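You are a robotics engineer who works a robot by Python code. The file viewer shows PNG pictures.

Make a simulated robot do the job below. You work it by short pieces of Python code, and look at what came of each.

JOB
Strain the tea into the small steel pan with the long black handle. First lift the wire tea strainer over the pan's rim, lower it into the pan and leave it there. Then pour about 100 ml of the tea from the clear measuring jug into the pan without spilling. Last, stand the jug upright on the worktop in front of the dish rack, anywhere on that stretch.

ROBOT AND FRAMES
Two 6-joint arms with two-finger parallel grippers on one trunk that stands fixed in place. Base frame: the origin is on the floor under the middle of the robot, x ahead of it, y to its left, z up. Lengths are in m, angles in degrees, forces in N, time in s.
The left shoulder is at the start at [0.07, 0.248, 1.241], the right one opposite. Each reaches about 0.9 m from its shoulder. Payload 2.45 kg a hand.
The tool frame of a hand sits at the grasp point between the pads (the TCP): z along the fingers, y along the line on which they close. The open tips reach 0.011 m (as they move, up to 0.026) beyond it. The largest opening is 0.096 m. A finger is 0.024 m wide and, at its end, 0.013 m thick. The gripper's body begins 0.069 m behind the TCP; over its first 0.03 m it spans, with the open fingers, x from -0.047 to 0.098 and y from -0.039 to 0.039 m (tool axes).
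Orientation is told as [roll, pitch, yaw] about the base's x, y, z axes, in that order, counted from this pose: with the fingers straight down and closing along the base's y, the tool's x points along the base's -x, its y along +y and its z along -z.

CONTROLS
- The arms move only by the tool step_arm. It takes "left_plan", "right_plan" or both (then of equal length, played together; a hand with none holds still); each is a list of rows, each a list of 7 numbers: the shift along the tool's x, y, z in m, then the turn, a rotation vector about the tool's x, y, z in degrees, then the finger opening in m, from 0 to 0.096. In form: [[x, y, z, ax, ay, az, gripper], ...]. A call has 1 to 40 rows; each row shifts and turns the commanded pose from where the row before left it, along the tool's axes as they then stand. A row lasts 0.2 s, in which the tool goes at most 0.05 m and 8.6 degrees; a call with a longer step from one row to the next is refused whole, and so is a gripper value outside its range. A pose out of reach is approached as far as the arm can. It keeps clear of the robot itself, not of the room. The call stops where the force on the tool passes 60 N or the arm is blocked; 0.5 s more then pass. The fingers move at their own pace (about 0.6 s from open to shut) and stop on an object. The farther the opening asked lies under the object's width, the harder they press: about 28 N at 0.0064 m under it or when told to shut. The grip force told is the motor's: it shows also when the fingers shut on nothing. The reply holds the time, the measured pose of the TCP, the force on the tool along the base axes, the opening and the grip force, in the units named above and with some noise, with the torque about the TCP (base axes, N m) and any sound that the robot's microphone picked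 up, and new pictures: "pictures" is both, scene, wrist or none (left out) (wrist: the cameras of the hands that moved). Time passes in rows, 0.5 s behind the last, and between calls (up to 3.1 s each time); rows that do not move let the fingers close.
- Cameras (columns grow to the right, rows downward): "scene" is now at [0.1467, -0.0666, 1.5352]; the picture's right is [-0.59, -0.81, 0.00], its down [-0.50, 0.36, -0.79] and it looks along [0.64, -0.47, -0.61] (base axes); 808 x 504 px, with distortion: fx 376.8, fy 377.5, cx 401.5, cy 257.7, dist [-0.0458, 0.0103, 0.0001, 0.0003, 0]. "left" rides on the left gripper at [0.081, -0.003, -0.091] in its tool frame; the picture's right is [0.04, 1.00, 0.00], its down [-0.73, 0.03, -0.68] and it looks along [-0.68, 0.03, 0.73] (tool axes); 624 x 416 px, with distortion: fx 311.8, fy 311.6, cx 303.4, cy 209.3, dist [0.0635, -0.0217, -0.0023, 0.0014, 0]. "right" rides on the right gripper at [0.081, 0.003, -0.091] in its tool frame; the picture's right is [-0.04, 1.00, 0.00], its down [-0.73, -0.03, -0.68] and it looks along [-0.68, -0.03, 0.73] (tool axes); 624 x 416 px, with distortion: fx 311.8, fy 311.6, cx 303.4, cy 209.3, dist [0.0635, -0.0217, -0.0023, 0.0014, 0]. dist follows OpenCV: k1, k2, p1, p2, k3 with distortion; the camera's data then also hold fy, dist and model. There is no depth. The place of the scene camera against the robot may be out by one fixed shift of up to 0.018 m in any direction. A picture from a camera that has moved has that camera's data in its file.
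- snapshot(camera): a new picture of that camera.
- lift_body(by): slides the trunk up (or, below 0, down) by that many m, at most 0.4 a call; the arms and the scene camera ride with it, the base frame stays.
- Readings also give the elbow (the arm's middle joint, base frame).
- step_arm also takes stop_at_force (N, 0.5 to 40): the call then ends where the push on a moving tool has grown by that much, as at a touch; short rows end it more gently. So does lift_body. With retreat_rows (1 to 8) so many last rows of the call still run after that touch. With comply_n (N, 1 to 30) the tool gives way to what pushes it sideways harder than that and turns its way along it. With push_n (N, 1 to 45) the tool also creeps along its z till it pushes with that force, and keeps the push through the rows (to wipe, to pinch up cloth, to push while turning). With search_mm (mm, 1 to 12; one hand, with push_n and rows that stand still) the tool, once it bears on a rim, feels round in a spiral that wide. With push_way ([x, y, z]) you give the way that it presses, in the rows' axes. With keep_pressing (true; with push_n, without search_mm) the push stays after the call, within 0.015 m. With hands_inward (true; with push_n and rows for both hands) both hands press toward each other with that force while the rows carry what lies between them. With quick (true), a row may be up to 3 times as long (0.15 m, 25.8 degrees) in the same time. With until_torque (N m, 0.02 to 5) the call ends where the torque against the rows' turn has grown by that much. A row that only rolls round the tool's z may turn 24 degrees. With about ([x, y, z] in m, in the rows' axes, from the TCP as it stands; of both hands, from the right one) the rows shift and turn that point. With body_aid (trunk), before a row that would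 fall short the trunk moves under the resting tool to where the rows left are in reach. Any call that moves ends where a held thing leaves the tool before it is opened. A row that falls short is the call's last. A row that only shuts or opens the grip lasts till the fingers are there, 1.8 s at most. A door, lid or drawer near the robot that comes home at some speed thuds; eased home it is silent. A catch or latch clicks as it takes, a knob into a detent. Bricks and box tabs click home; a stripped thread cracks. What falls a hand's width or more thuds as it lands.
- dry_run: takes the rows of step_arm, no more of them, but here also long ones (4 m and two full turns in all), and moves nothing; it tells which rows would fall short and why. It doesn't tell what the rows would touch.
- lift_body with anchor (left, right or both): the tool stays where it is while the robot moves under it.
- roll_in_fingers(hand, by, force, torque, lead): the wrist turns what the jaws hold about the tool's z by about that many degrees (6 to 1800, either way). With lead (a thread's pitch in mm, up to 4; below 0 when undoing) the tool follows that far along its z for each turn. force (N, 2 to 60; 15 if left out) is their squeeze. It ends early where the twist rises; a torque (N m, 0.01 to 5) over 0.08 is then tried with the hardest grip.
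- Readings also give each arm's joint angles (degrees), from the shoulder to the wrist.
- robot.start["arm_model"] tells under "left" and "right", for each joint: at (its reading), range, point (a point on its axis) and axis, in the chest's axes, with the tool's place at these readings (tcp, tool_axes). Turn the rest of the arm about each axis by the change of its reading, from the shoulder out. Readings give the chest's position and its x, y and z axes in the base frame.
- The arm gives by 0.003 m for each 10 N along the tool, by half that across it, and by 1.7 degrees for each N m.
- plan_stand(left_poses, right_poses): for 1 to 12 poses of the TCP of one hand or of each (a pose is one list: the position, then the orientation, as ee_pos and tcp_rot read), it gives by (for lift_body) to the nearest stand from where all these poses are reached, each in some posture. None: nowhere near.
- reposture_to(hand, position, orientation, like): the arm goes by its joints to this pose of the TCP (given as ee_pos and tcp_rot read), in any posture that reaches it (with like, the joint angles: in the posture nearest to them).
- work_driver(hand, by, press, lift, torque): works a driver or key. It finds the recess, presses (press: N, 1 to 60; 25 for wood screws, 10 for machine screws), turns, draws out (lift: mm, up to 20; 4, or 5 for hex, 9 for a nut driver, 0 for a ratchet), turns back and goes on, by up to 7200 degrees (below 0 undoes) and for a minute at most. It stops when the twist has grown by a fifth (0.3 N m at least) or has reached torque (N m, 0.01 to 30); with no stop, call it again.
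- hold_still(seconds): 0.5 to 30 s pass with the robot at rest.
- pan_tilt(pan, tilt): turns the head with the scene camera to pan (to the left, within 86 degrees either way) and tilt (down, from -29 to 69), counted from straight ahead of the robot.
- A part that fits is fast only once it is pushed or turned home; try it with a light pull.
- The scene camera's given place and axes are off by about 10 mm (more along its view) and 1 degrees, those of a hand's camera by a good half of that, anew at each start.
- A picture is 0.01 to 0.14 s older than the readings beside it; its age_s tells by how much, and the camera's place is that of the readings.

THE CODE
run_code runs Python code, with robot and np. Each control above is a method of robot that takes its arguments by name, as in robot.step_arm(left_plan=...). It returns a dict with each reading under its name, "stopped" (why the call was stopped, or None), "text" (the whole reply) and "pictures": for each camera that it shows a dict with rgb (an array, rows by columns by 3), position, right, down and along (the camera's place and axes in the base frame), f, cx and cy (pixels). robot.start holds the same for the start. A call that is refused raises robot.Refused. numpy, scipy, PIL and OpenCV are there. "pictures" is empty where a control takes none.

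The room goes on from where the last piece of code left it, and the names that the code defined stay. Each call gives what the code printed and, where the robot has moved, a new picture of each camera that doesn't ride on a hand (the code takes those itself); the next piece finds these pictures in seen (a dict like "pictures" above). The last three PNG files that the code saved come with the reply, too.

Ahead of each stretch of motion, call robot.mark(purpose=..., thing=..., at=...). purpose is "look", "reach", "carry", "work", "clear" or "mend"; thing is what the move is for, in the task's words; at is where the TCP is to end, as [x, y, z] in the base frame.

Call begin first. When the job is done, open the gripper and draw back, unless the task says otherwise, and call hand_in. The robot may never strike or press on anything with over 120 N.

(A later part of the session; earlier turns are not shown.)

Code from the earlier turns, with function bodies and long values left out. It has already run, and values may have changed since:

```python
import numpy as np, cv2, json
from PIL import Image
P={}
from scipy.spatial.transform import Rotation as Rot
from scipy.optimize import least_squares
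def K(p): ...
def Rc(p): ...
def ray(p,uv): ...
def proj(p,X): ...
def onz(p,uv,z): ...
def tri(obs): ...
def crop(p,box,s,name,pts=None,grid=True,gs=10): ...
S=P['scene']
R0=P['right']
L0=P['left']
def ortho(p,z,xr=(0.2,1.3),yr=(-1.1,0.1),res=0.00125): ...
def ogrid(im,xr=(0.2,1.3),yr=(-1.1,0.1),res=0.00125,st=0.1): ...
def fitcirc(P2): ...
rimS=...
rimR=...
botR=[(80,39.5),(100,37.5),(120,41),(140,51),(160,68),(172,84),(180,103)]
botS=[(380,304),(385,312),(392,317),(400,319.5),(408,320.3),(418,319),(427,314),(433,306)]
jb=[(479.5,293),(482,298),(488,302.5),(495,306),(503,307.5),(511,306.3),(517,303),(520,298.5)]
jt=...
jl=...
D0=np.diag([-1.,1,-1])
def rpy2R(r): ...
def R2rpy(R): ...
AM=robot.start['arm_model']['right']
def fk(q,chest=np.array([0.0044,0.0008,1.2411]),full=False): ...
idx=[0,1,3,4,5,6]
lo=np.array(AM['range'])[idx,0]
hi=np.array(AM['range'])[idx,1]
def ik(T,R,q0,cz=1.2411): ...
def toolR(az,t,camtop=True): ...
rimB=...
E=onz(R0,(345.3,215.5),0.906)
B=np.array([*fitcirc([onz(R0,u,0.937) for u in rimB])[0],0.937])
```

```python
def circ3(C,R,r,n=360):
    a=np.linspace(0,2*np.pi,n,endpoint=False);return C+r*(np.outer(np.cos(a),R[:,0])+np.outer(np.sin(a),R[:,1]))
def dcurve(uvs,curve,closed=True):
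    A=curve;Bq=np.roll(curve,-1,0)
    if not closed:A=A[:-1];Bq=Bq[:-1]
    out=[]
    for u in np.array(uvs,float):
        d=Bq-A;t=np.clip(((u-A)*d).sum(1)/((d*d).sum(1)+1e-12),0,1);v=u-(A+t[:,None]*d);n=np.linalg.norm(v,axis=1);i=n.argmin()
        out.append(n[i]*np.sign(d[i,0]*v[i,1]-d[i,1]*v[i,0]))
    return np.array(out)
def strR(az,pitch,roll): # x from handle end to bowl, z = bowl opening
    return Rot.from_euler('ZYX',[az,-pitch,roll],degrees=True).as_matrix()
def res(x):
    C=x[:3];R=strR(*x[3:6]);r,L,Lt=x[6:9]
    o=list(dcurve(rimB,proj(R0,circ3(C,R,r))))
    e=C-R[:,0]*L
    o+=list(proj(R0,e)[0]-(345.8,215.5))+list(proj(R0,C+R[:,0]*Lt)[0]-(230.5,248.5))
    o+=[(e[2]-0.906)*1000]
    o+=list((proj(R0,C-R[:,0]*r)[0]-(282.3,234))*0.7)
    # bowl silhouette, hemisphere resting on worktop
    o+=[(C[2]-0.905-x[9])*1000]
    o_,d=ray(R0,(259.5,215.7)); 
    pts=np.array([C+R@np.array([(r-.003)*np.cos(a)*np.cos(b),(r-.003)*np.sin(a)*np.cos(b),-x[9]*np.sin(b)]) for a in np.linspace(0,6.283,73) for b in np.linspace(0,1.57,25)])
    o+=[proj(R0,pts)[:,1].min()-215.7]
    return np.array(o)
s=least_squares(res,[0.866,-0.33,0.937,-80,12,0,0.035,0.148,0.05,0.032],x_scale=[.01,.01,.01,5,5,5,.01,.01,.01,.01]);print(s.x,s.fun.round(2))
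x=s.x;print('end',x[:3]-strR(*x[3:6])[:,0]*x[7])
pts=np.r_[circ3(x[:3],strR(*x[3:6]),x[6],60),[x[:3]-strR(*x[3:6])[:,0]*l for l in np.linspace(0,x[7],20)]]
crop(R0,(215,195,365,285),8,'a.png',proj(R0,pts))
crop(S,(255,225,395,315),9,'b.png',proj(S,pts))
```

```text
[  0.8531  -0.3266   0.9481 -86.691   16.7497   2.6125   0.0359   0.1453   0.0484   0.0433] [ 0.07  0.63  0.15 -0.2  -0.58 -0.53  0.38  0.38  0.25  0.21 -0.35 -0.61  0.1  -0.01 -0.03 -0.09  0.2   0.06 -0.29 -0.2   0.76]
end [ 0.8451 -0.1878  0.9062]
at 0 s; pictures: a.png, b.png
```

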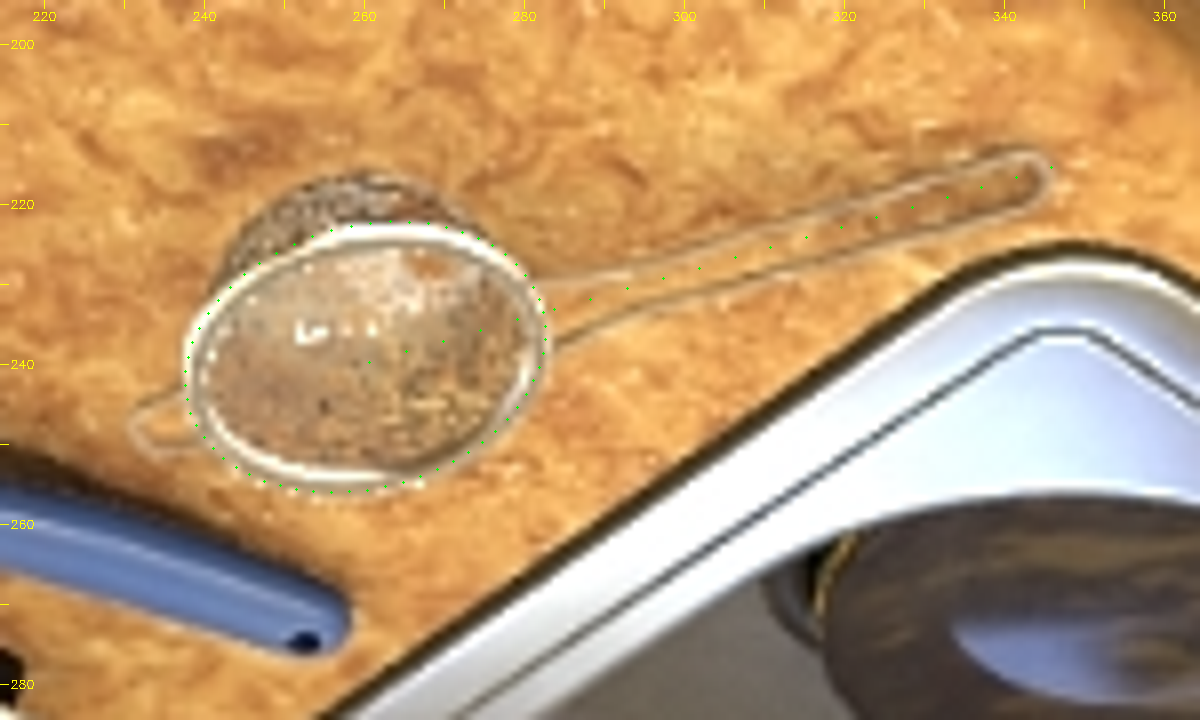

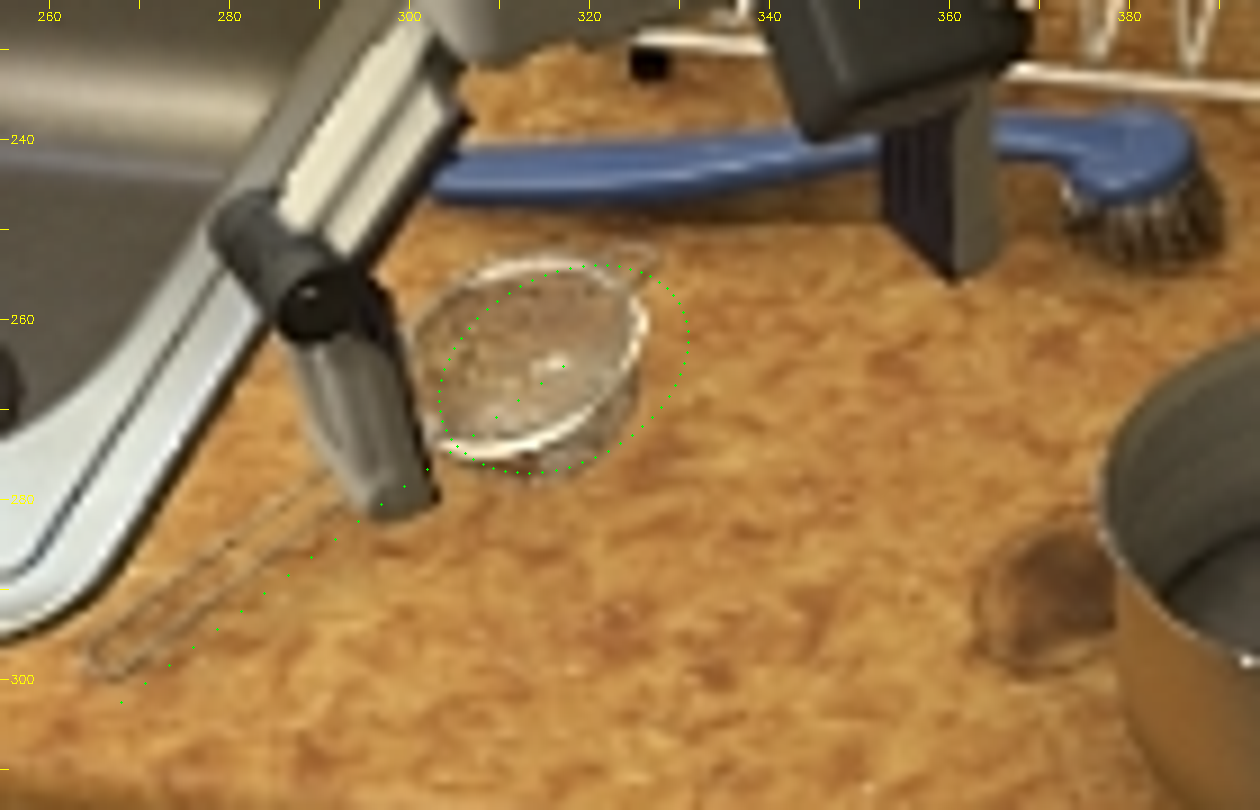

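```python
LOG=[]
def show(r,h='right'):
    LOG.append(r)
    print('t',r.get('time_s'),'stopped',r.get('stopped'))
    for k in ['ee_pos','tcp_rot','contact_force','moment','gripper_width','grasp_force','joint angles','elbow']:
        print(' ',k,r.get(h+'_'+k),end=';')
    print()
    for l in r['text'].split('\n'):
        if not (l.startswith('left_') or l.startswith('right_') or l.startswith('time_s') or l.startswith('chest axes')): print('  |',l)
def snap(c): return robot.snapshot(camera=c)['pictures'][c]
robot.mark(purpose='reach',thing='wire tea strainer',at=[0.805,-0.24,0.925])
r=robot.lift_body(by=-0.14);show(r)
S1=snap('scene');R1=snap('right');L1=snap('left')
Image.fromarray(R1['rgb']).resize((1248,832),Image.LANCZOS).save('a.png')
```

```text
t 2.4 stopped None
  ee_pos [0.5626, -0.248, 1.0493];  tcp_rot [-0.1, 0.0, 0.0];  contact_force [-0.6, -0.8, 0.9];  moment [-0.03, 0.02, 0.04];  gripper_width 0.0961;  grasp_force 0.0;  joint angles [149.8, 0.0, 0.0, 94.6, 0.0, -55.0, 0.0];  elbow [0.2857, -0.2498, 1.4094];
  | trunk travel left (down, up): [-0.585, 0.255]
  | chest position: [0.0047, 0.0002, 1.1009]
  | head pan, tilt: [-36.2, 37.7]
at 2 s; pictures: scene, a.png
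```

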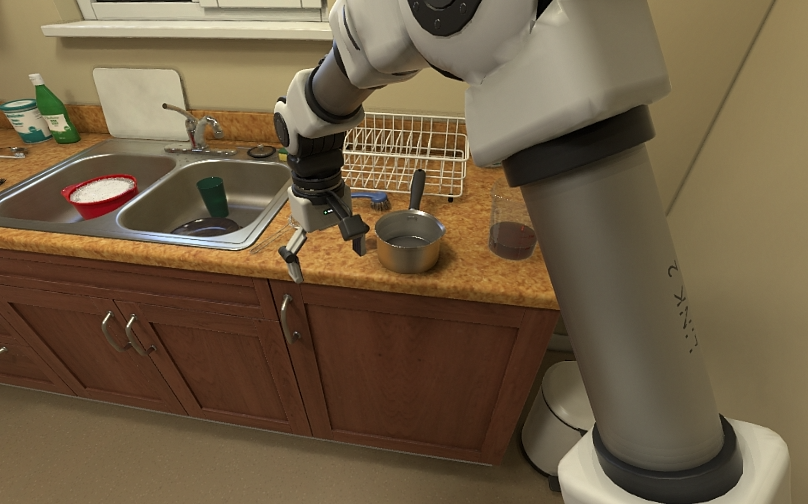

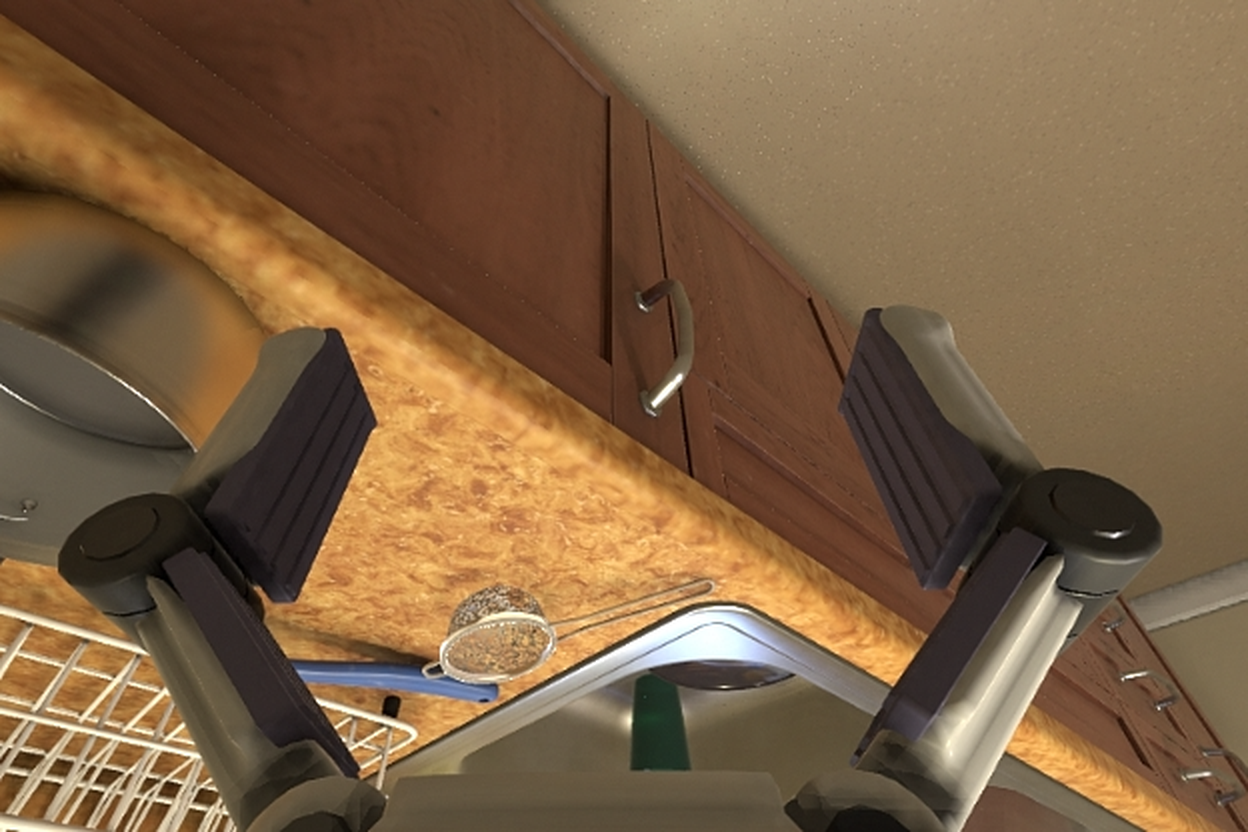

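```python
crop(R1,(205,270,365,355),8,'a.png')
crop(S1,(465,170,560,270),9,'b.png')
crop(S1,(360,160,460,285),8,'c.png')
def planefit(pa,pb,box,zs=np.arange(0.885,0.925,0.002),res=0.001):
    best=[]
    for z in zs:
        a=cv2.cvtColor(ortho(pa,z,box[0],box[1],res),cv2.COLOR_RGB2GRAY).astype('f4');b=cv2.cvtColor(ortho(pb,z,box[0],box[1],res),cv2.COLOR_RGB2GRAY).astype('f4')
        a=cv2.GaussianBlur(a,(0,0),1)-cv2.GaussianBlur(a,(0,0),6);b=cv2.GaussianBlur(b,(0,0),1)-cv2.GaussianBlur(b,(0,0),6)
        best.append(np.corrcoef(a.ravel(),b.ravel())[0,1])
    return dict(zip(zs.round(3).tolist(),np.round(best,2).tolist()))
print(planefit(R0,R1,((0.75,0.82),(-0.39,-0.30))))
print(planefit(S,S1,((0.44,0.49),(-0.66,-0.58))))
print(planefit(S,S1,((0.62,0.72),(-0.66,-0.6))))
print(tri([(R0,(345.8,215.5)),(R1,(357,292))]))
```

```text
{0.885: -0.05, 0.887: -0.07, 0.889: -0.07, 0.891: -0.06, 0.893: -0.06, 0.895: -0.07, 0.897: -0.06, 0.899: -0.05, 0.901: -0.05, 0.903: -0.0, 0.905: 0.08, 0.907: 0.19, 0.909: 0.38, 0.911: 0.61, 0.913: 0.77, 0.915: 0.79, 0.917: 0.67, 0.919: 0.46, 0.921: 0.21, 0.923: 0.0, 0.925: -0.12}
{0.885: 0.22, 0.887: 0.27, 0.889: 0.34, 0.891: 0.44, 0.893: 0.54, 0.895: 0.66, 0.897: 0.74, 0.899: 0.78, 0.901: 0.79, 0.903: 0.76, 0.905: 0.71, 0.907: 0.64, 0.909: 0.59, 0.911: 0.53, 0.913: 0.45, 0.915: 0.36, 0.917: 0.25, 0.919: 0.13, 0.921: 0.11, 0.923: 0.16, 0.925: 0.18}
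{0.885: 0.04, 0.887: 0.11, 0.889: 0.18, 0.891: 0.27, 0.893: 0.38, 0.895: 0.48, 0.897: 0.59, 0.899: 0.69, 0.901: 0.76, 0.903: 0.82, 0.905: 0.84, 0.907: 0.81, 0.909: 0.74, 0.911: 0.65, 0.913: 0.54, 0.915: 0.41, 0.917: 0.26, 0.919: 0.12, 0.921: 0.03, 0.923: -0.07, 0.925: -0.14}
(array([ 0.8343, -0.1903,  0.9174]), [0.0007281960050550726, 0.000728196005054971])
at 2 s; pictures: a.png, b.png, c.png
```

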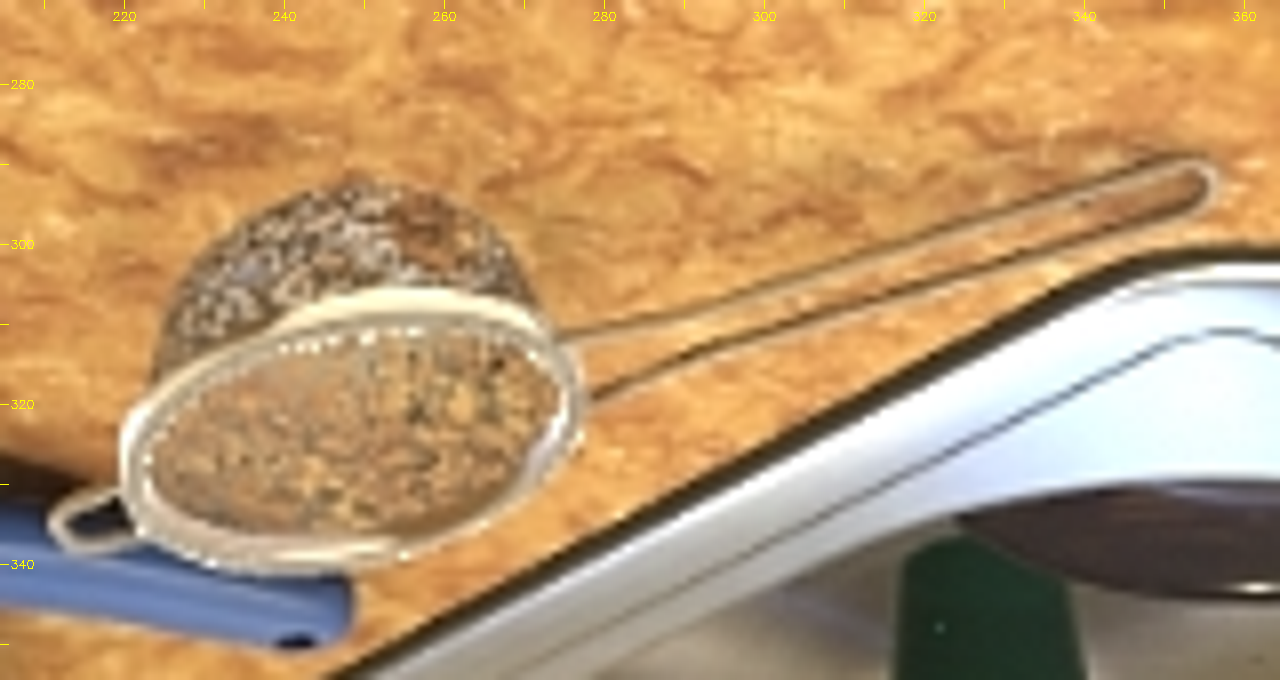

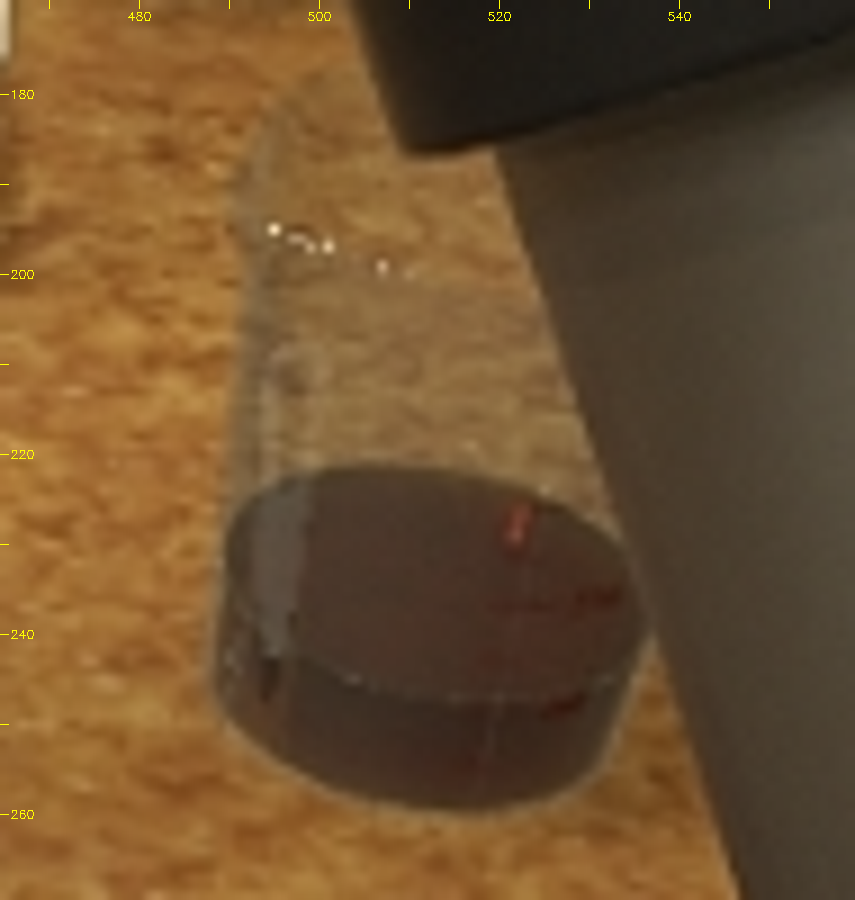

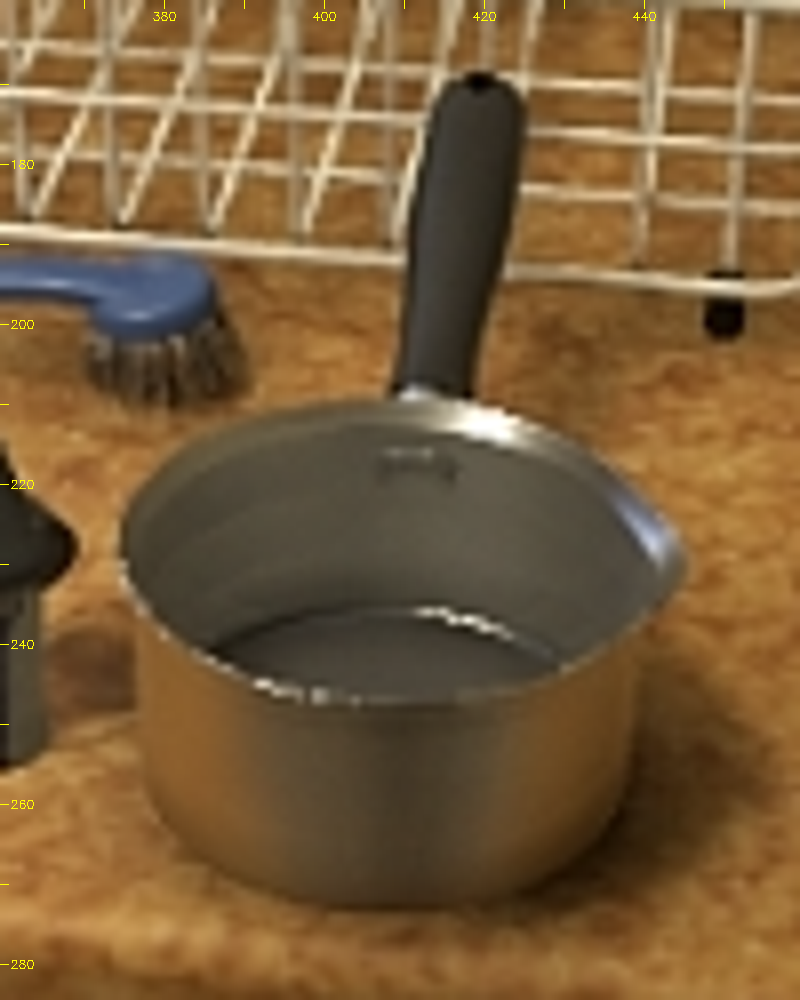

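```python
from scipy.spatial.transform import Slerp, RotationSpline
from scipy.interpolate import CubicSpline, PchipInterpolator
def pose(r=None,h='right'):
    r=r or LOG[-1]; return np.array(r[h+'_ee_pos'],float),rpy2R(r[h+'_tcp_rot'])
def torows(p0,R0_,poses):
    rows=[];p,R=p0,R0_
    for pn,Rn,g in poses:
        rows.append([*map(float,R.T@(pn-p)),*map(float,np.degrees(Rot.from_matrix(R.T@Rn).as_rotvec())),float(g)]);p,R=pn,Rn
    return rows
def path(p0,R0_,g0,wps,vl=0.035,va=7.0,ease=True,n=None):
    """smooth path through waypoints (p,R,g)"""
    Ps=[p0]+[np.array(w[0],float) for w in wps];Rs=[R0_]+[w[1] for w in wps];Gs=[g0]+[w[2] for w in wps]
    d=[max(np.linalg.norm(Ps[i+1]-Ps[i])/vl,np.degrees(Rot.from_matrix(Rs[i].T@Rs[i+1]).magnitude())/va,1e-3) for i in range(len(wps))]
    s=np.r_[0,np.cumsum(d)]
    fp=PchipInterpolator(s,np.array(Ps));sl=Slerp(s,Rot.from_matrix(Rs))
    N=n or int(np.ceil(s[-1]*(1.25 if ease else 1)))+(1 if ease else 0)
    u=np.arange(1,N+1)/N
    if ease:
        a=0.2;u=np.where(u<a,u*u/(2*a),np.where(u>1-a,1-a-(1-u)**2/(2*a),u-a/2))/(1-a)
    u=np.clip(u*s[-1],0,s[-1])
    return [(fp(x),sl(x).as_matrix(),float(np.interp(x,s,Gs))) for x in u]
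def chk(rows):
    a=np.array(rows);print('rows',len(a),'max shift %.3f turn %.1f'%(np.linalg.norm(a[:,:3],axis=1).max(),np.linalg.norm(a[:,3:6],axis=1).max()))
def qpath(poses,every=3):
    q=np.array(LOG[-1]['right_joint angles'],float);cz=LOG[-1]['chest position'][2]
    for i,(p,R,g) in enumerate(poses):
        q,e=ik(p,R,q,cz)
        if i%every==0 or i==len(poses)-1: print(i,p.round(3),q.round(0),'err %.1f'%e,'elbow',fk(q,np.array([0.0044,0.0008,cz]),True)[2][3].round(2))
RG=toolR(-60,55)
p,R=pose()
ps=path(p,R,0.096,[([0.80,-0.25,1.005],RG,0.096)])
rows=torows(p,R,ps);chk(rows);qpath(ps)
print(robot.dry_run(right_plan=rows)['text'])
```

```text
rows 24 max shift 0.013 turn 6.6
0 [ 0.564 -0.248  1.049] [149.  -0.   0.  93.  -0. -56.  -0.] err 0.0 elbow [ 0.29 -0.25  1.41]
3 [ 0.583 -0.248  1.045] [145.  -2.   0.  87.  -4. -60.  -6.] err 0.0 elbow [ 0.31 -0.23  1.39]
6 [ 0.619 -0.248  1.039] [137.  -6.   0.  75. -11. -68. -18.] err 0.0 elbow [ 0.35 -0.21  1.36]
9 [ 0.657 -0.249  1.032] [130.  -9.   0.  64. -19. -73. -30.] err 0.0 elbow [ 0.37 -0.19  1.32]
12 [ 0.694 -0.249  1.025] [124. -11.   0.  55. -29. -76. -44.] err 0.0 elbow [ 0.39 -0.17  1.28]
15 [ 0.731 -0.249  1.018] [118. -13.   0.  48. -38. -74. -58.] err 0.0 elbow [ 0.41 -0.16  1.25]
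18 [ 0.768 -0.25   1.011] [114. -14.   0.  45. -48. -69. -71.] err 0.0 elbow [ 0.41 -0.16  1.22]
21 [ 0.795 -0.25   1.006] [112. -13.   0.  43. -54. -63. -80.] err 0.0 elbow [ 0.42 -0.16  1.21]
23 [ 0.8   -0.25   1.005] [112. -13.   0.  43. -55. -62. -82.] err 0.0 elbow [ 0.42 -0.16  1.21]
every row is in reach
at 2 s; pictures: scene
```

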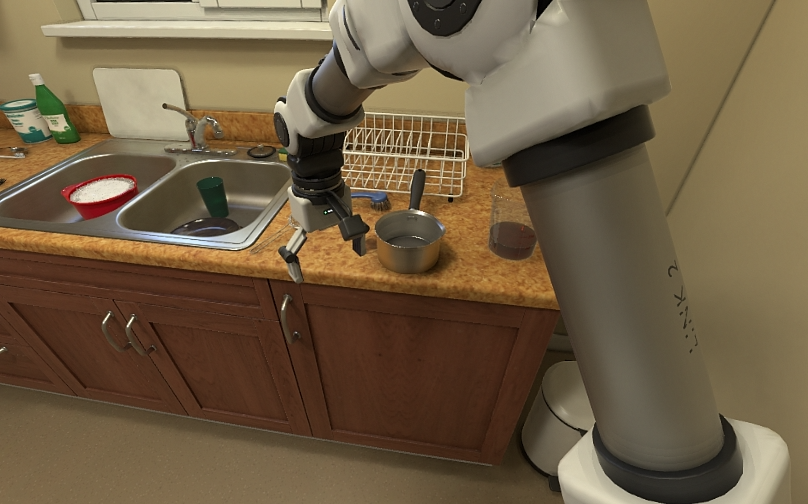

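```python
robot.mark(purpose='reach',thing='wire tea strainer',at=[0.80,-0.25,0.94])
r=robot.step_arm(right_plan=rows);show(r)
S2=snap('scene');R2=snap('right')
Image.fromarray(R2['rgb']).resize((1248,832),Image.LANCZOS).save('a.png')
crop(S2,(470,160,600,280),8,'b.png')
```

```text
t 8.3 stopped None
  ee_pos [0.7997, -0.2502, 1.0051];  tcp_rot [0.3, 55.0, 120.5];  contact_force [0.3, -0.3, 0.3];  moment [0.01, 0.01, 0.01];  gripper_width 0.0961;  grasp_force 0.0;  joint angles [113.8, -13.6, 0.0, 46.4, -55.8, -61.0, -80.6];  elbow [0.4178, -0.1618, 1.2192];
  | right joints allow a turn about the tool's z of: [250.0, -90.0]
  | trunk travel left (down, up): [-0.585, 0.255]
  | chest position: [0.0065, 0.0003, 1.1018]
  | head pan, tilt: [-36.2, 37.7]
at 8 s; pictures: scene, a.png, b.png
```

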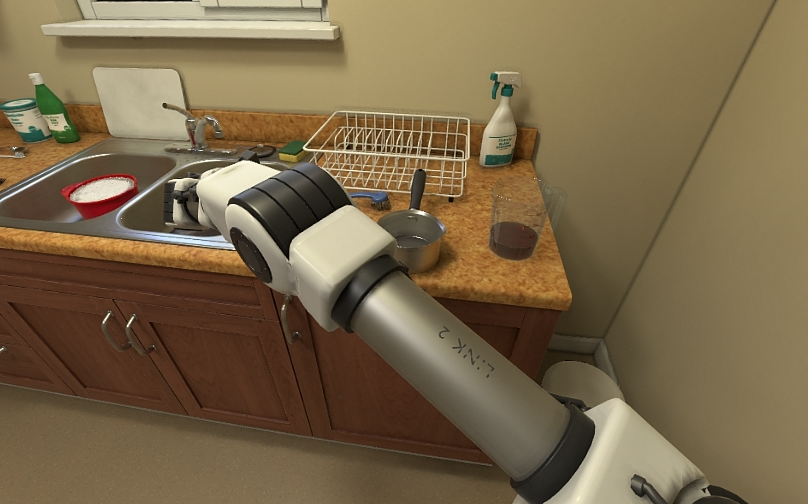

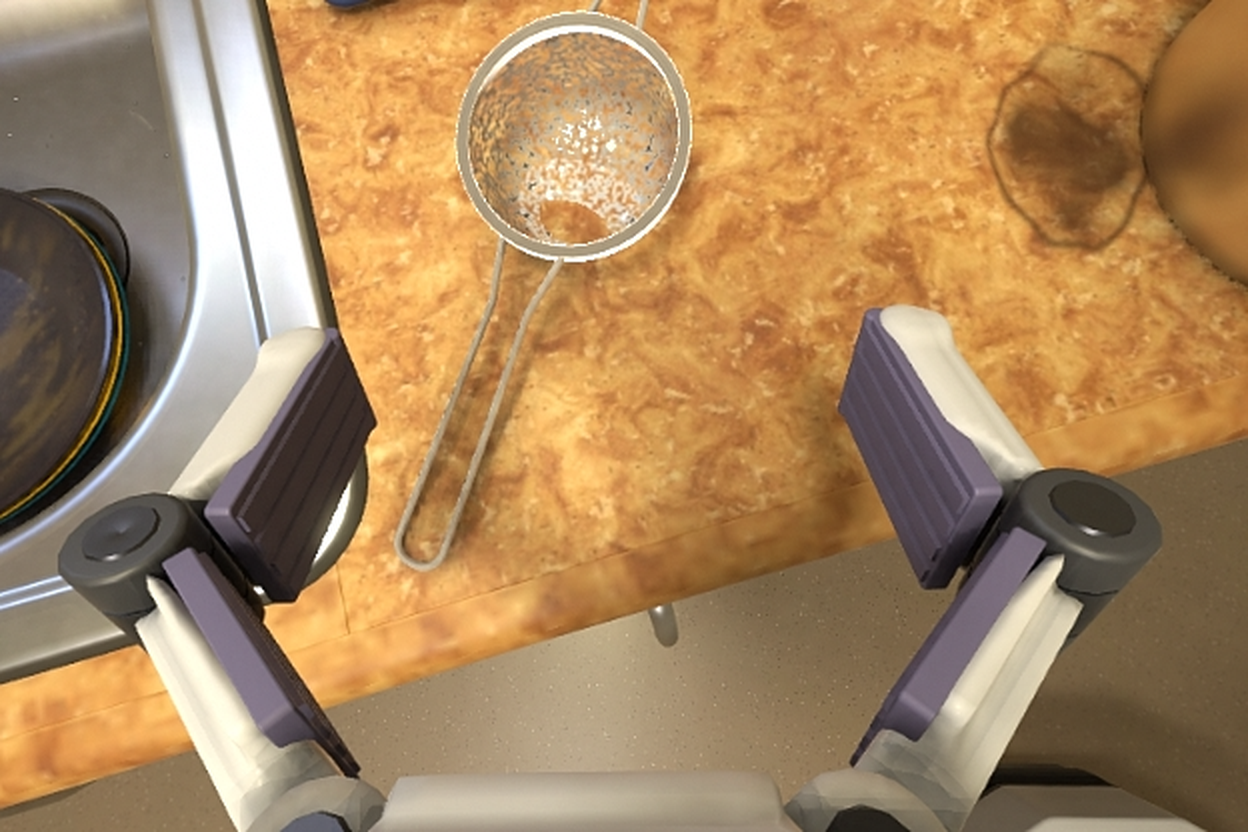

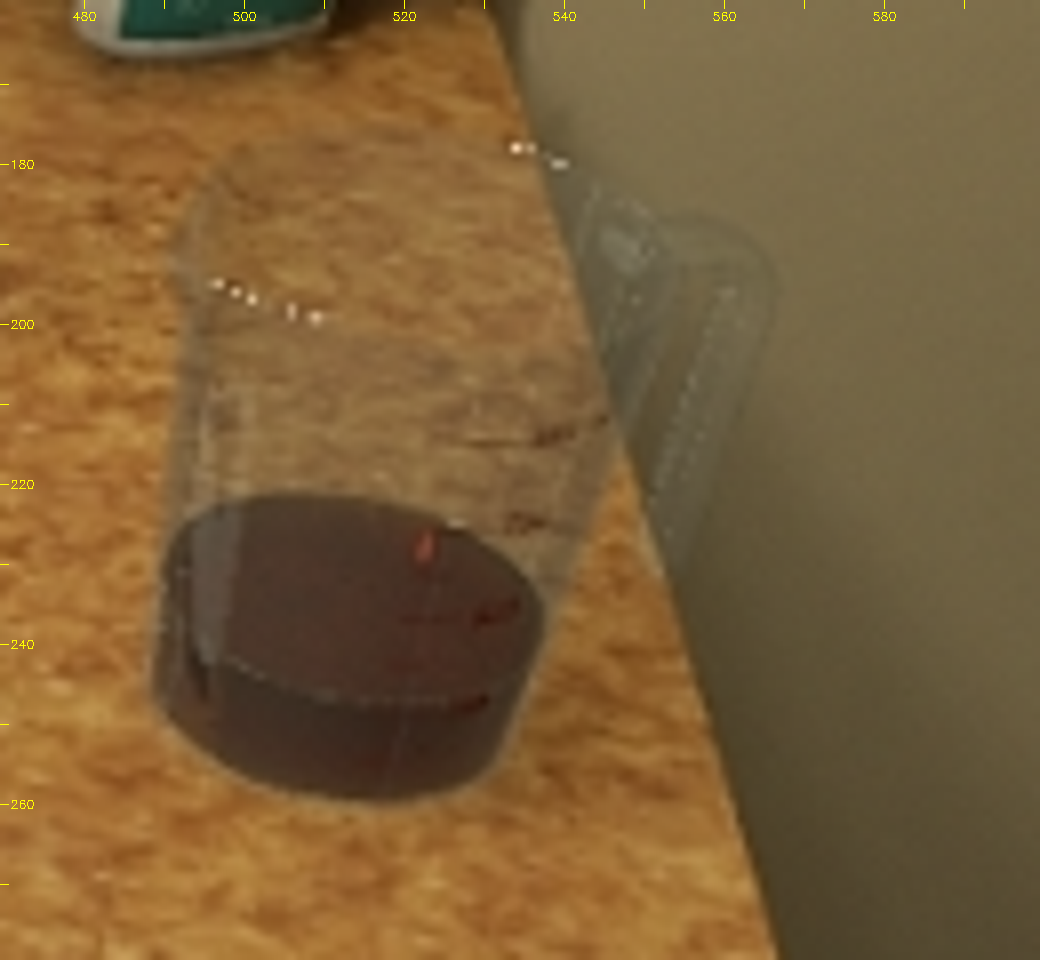

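```python
import copy
# average several frames to cut the grain
def snapavg(c,n=6):
    ps=[snap(c) for i in range(n)];p=dict(ps[0]);p['rgb']=np.mean([q['rgb'] for q in ps],0).round().astype('u1');p['position']=np.mean([q['position'] for q in ps],0)
    for k in('right','down','along'):p[k]=np.mean([q[k] for q in ps],0)
    return p
S2=snapavg('scene');R2=snapavg('right')
xr=(0.55,1.0);yr=(-0.55,-0.1)
ims=[ogrid(ortho(p,0.91,xr,yr,0.001),xr,yr,0.001) for p in (R0,R1,R2,S,S2,L0)]
Image.fromarray(np.vstack([np.hstack(ims[:3]),np.hstack(ims[3:])])).save('a.png')
crop(R2,(185,0,365,300),4,'b.png')
crop(R2,(70,140,230,320),6,'c.png')
print({k:v for k,v in R2.items() if k!='rgb'})
```

```text
{'position': array([ 0.7841, -0.2261,  1.1233]), 'right': array([-0.8748, -0.4835, -0.0304]), 'down': array([-0.4671,  0.8585, -0.2117]), 'along': array([ 0.1286, -0.1709, -0.9769]), 'f': 311.8, 'cx': 303.4, 'cy': 209.3, 'fy': 311.6, 'dist': array([ 0.0635, -0.0217, -0.0023,  0.0014,  0.    ]), 'model': 'radial', 'age_s': 0.042}
at 8 s; pictures: a.png, b.png, c.png
```

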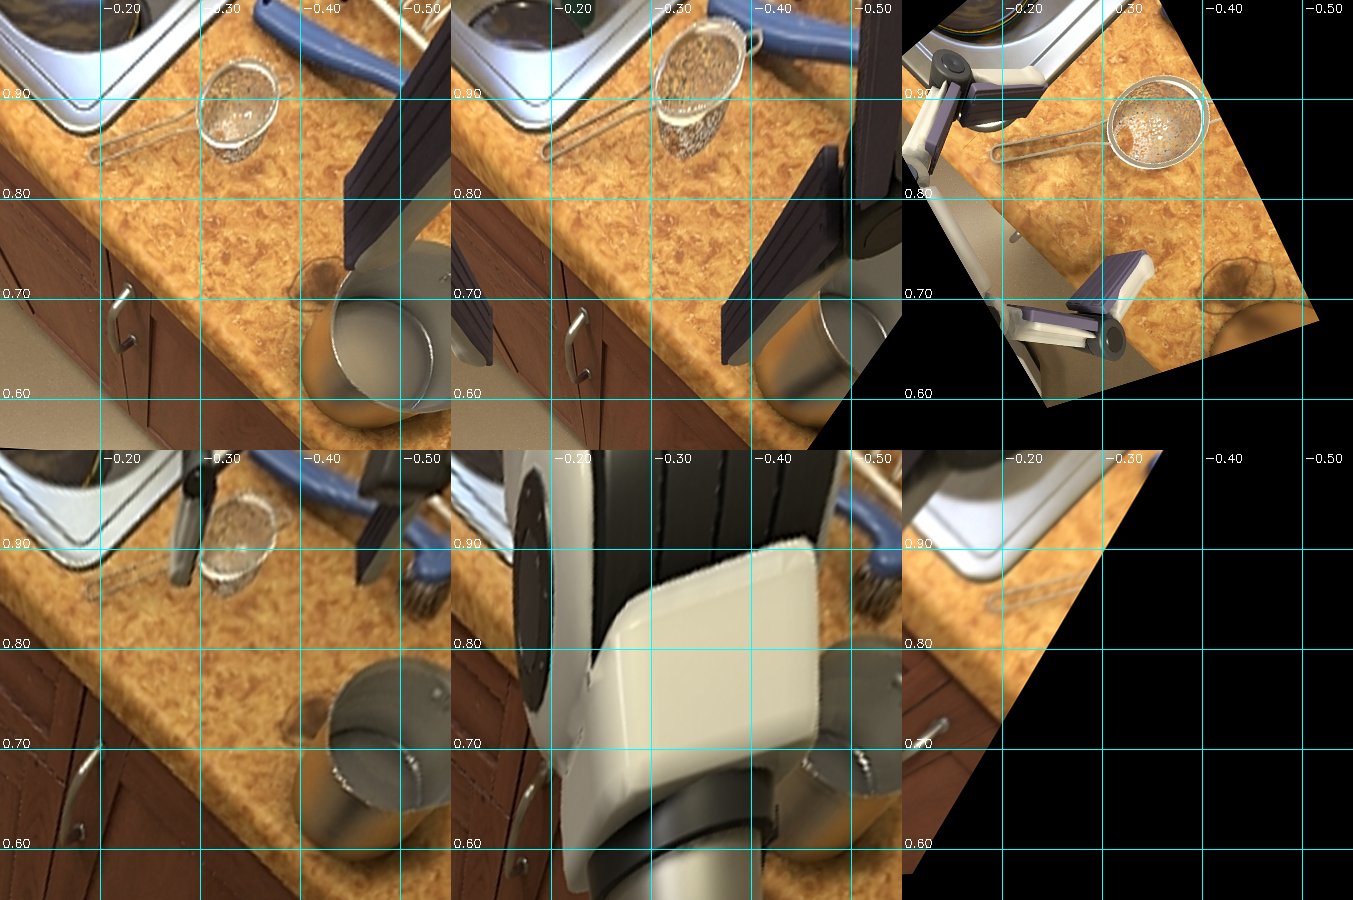

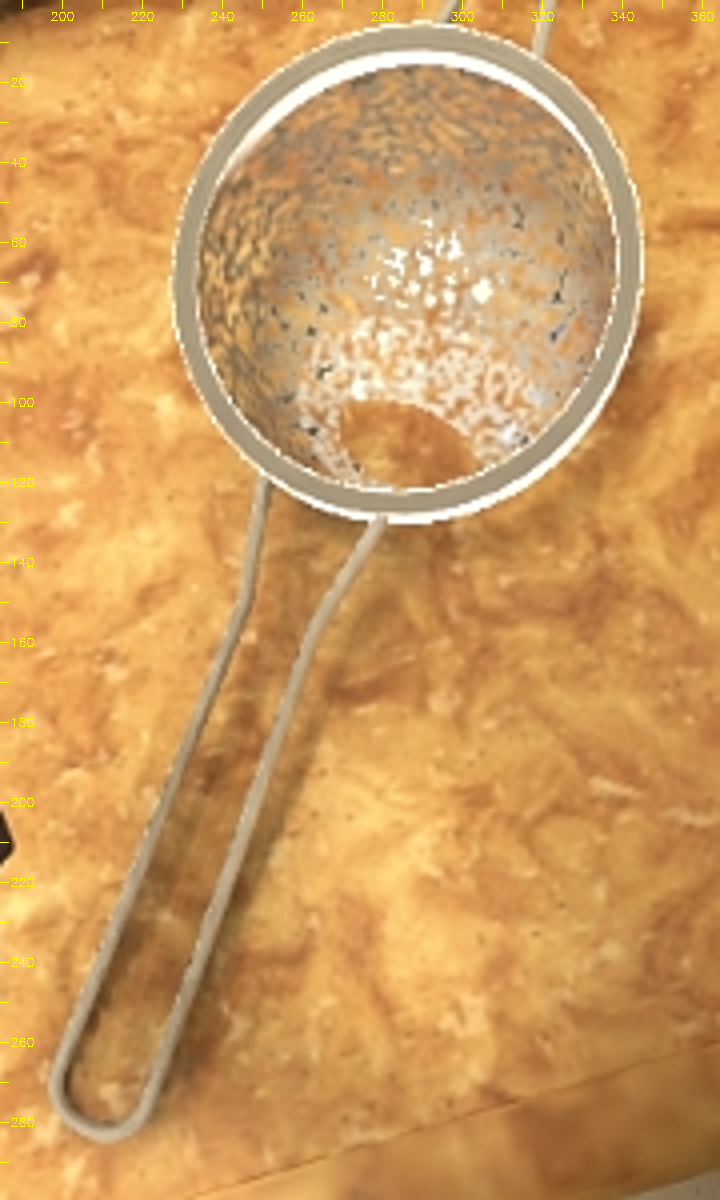

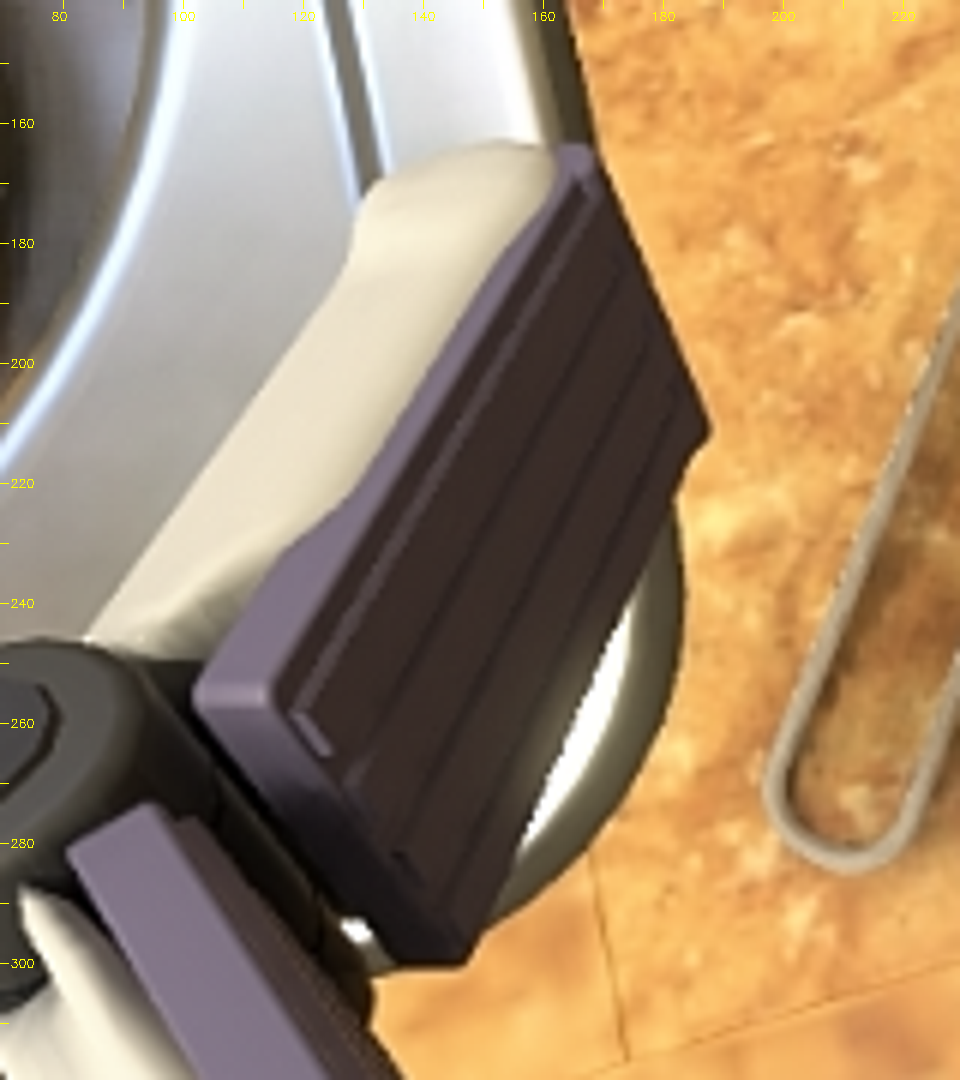

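```python
def hp(im,s1=1.0,s2=6):
    a=cv2.cvtColor(im,cv2.COLOR_RGB2GRAY).astype('f4');return cv2.GaussianBlur(a,(0,0),s1)-cv2.GaussianBlur(a,(0,0),s2)
def wood(im):
    h=cv2.cvtColor(im,cv2.COLOR_RGB2HSV);return ((h[...,0]>8)&(h[...,0]<26)&(h[...,1]>90)&(h[...,2]>90)).astype('f4')
def match(pa,pb,z,xr,yr,res=0.001,hw=16,sr=22,step=16,th=0.7,s1=1.3):
    A=ortho(pa,z,xr,yr,res);Bm=ortho(pb,z,xr,yr,res);a=hp(A,s1);b=hp(Bm,s1);wa=wood(A);wb=wood(Bm);out=[]
    for i in range(hw+sr,a.shape[0]-hw-sr,step):
        for j in range(hw+sr,a.shape[1]-hw-sr,step):
            X=np.array([xr[1]-i*res,yr[1]-j*res,z])
            if (X[0]-0.73)*0.69-(X[1]+0.28)*0.72<0.028: continue
            if wa[i-hw:i+hw+1,j-hw:j+hw+1].mean()<0.985: continue
            m=cv2.matchTemplate(b[i-hw-sr:i+hw+sr+1,j-hw-sr:j+hw+sr+1],a[i-hw:i+hw+1,j-hw:j+hw+1],cv2.TM_CCOEFF_NORMED)
            k,l=np.unravel_index(m.argmax(),m.shape)
            if m[k,l]<th or k in(0,2*sr) or l in(0,2*sr): continue
            if wb[i+k-sr-hw:i+k-sr+hw+1,j+l-sr-hw:j+l-sr+hw+1].mean()<0.97: continue
            dk=0.5*(m[k-1,l]-m[k+1,l])/(m[k-1,l]-2*m[k,l]+m[k+1,l]);dl=0.5*(m[k,l-1]-m[k,l+1])/(m[k,l-1]-2*m[k,l]+m[k,l+1])
            Y=X-np.array([(k-sr+dk)*res,(l-sr+dl)*res,0])
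            out.append((proj(pa,X)[0],proj(pb,Y)[0]))
    return out
def corr(p,c):
    q=dict(p);M=Rc(p);M2=Rot.from_rotvec(np.radians(c[:3])).as_matrix()@M
    q['right'],q['down'],q['along']=M2;q['position']=np.array(p['position'])+M.T@np.array(c[3:6])/1000;return q
V={'R0':R0,'R1':R1,'R2':R2,'S':S,'S1':S1,'S2':S2}
MM=[]
for a,b in [('R0','R1'),('R0','R2'),('R1','R2'),('S','R2'),('S','R0'),('S','S1')]:
    m=match(V[a],V[b],0.91,(0.35,1.05),(-0.9,-0.1),s1=1.3 if a[0]=='R' else 2.0,th=0.7 if a[0]=='R' else 0.68);print(a,b,len(m))
    if m: MM.append((a,b,np.array([x[0] for x in m]),np.array([x[1] for x in m])))
def onzs(p,uv,z):
    n=cv2.undistortPoints(np.array(uv,float)[:,None,:],K(p),np.array(p['dist'],float))[:,0];d=np.c_[n,np.ones(len(n))]@Rc(p)
    return p['position']+d*((z-p['position'][2])/d[:,2])[:,None]
CT=dict(R2);CT.update(position=np.array([0.081,0.003,-0.091]))
pt,Rt=pose();CT['position']=Rt.T@(R2['position']-pt)
for k in('right','down','along'):CT[k]=Rt.T@R2[k]
print({k:CT[k] for k in('position','right','down','along')})
crop(R2,(405,140,565,320),6,'c.png')
def bres(x,fing=True):
    o=[]
    for a,b,ua,ub in MM:
        pa=corr(V[a],x[:6] if a[0]=='R' else x[6:12]);pb=corr(V[b],x[:6] if b[0]=='R' else x[6:12])
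        d=(onzs(pa,ua,x[12])-onzs(pb,ub,x[12]))[:,:2]*1000
        o+=list(d.ravel()/max(1,np.sqrt(len(ua)/6))/0.7)
    o+=list(x[:3]/0.4)+list(x[3:6]/4)+list(x[6:9]/0.7)+list(x[9:12]/12)
    if fing:
        c=corr(CT,x[:6]);hwid,zt,zb=x[13:16]/1000
        pts=[[hwid,-.048,zt],[-hwid,-.048,zt],[hwid,-.048,zb],[-hwid,-.048,zb],[hwid,.048,zt],[-hwid,.048,zt],[hwid,.048,zb],[-hwid,.048,zb]]
        uv=[(168,164),(187.8,211.5),(115,255),(147,300),(433.5,154.5),(419,203.5),(485.5,243.5),(460,293)]
        o+=list((proj(c,pts)-uv).ravel()/1.5)+[(x[14]-11)/1.0]
    return np.array(o)
for fing in (False,True):
    s=least_squares(bres,np.r_[np.zeros(12),0.91,12,11,-25],args=(fing,),loss='soft_l1',x_scale=np.r_[np.ones(12),0.001,1,1,1]);print(s.x.round(4),s.cost, s.fun[-17:].round(1))
```

```text
R0 R1 84
R0 R2 66
R1 R2 41
S R2 66
S R0 116
S S1 251
{'position': array([ 0.0804,  0.0017, -0.0913]), 'right': array([-0.0406,  0.9992,  0.0002]), 'down': array([-0.7337, -0.0297, -0.6789]), 'along': array([-0.6783, -0.0279,  0.7343])}
[ -0.0173   0.7941   0.0287   5.8677   2.1      2.5146   0.1958  -0.6508   0.138    5.2715  -1.8064 -14.7016   0.9145  12.      11.     -25.    ] 22.130558179904664 [-0.1  0.  -0.1 -0.  -0.2 -0.   2.   0.1  1.5  0.5  0.6  0.3 -0.9  0.2  0.4 -0.2 -1.2]
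[  0.0788   0.8594  -0.065    4.6061  -0.1657   8.0482   0.1622  -0.7303   0.0532   4.1091   1.1879  -9.3267   0.909   11.3837   9.8554 -32.0507] 27.636422381817123 [-0.5 -0.  -0.7 -1.3 -0.1 -0.6  0.8 -0.1  1.  -0.5  1.5 -0.8 -0.6  0.9 -0.7  0.8 -1.1]
at 8 s; pictures: c.png
```

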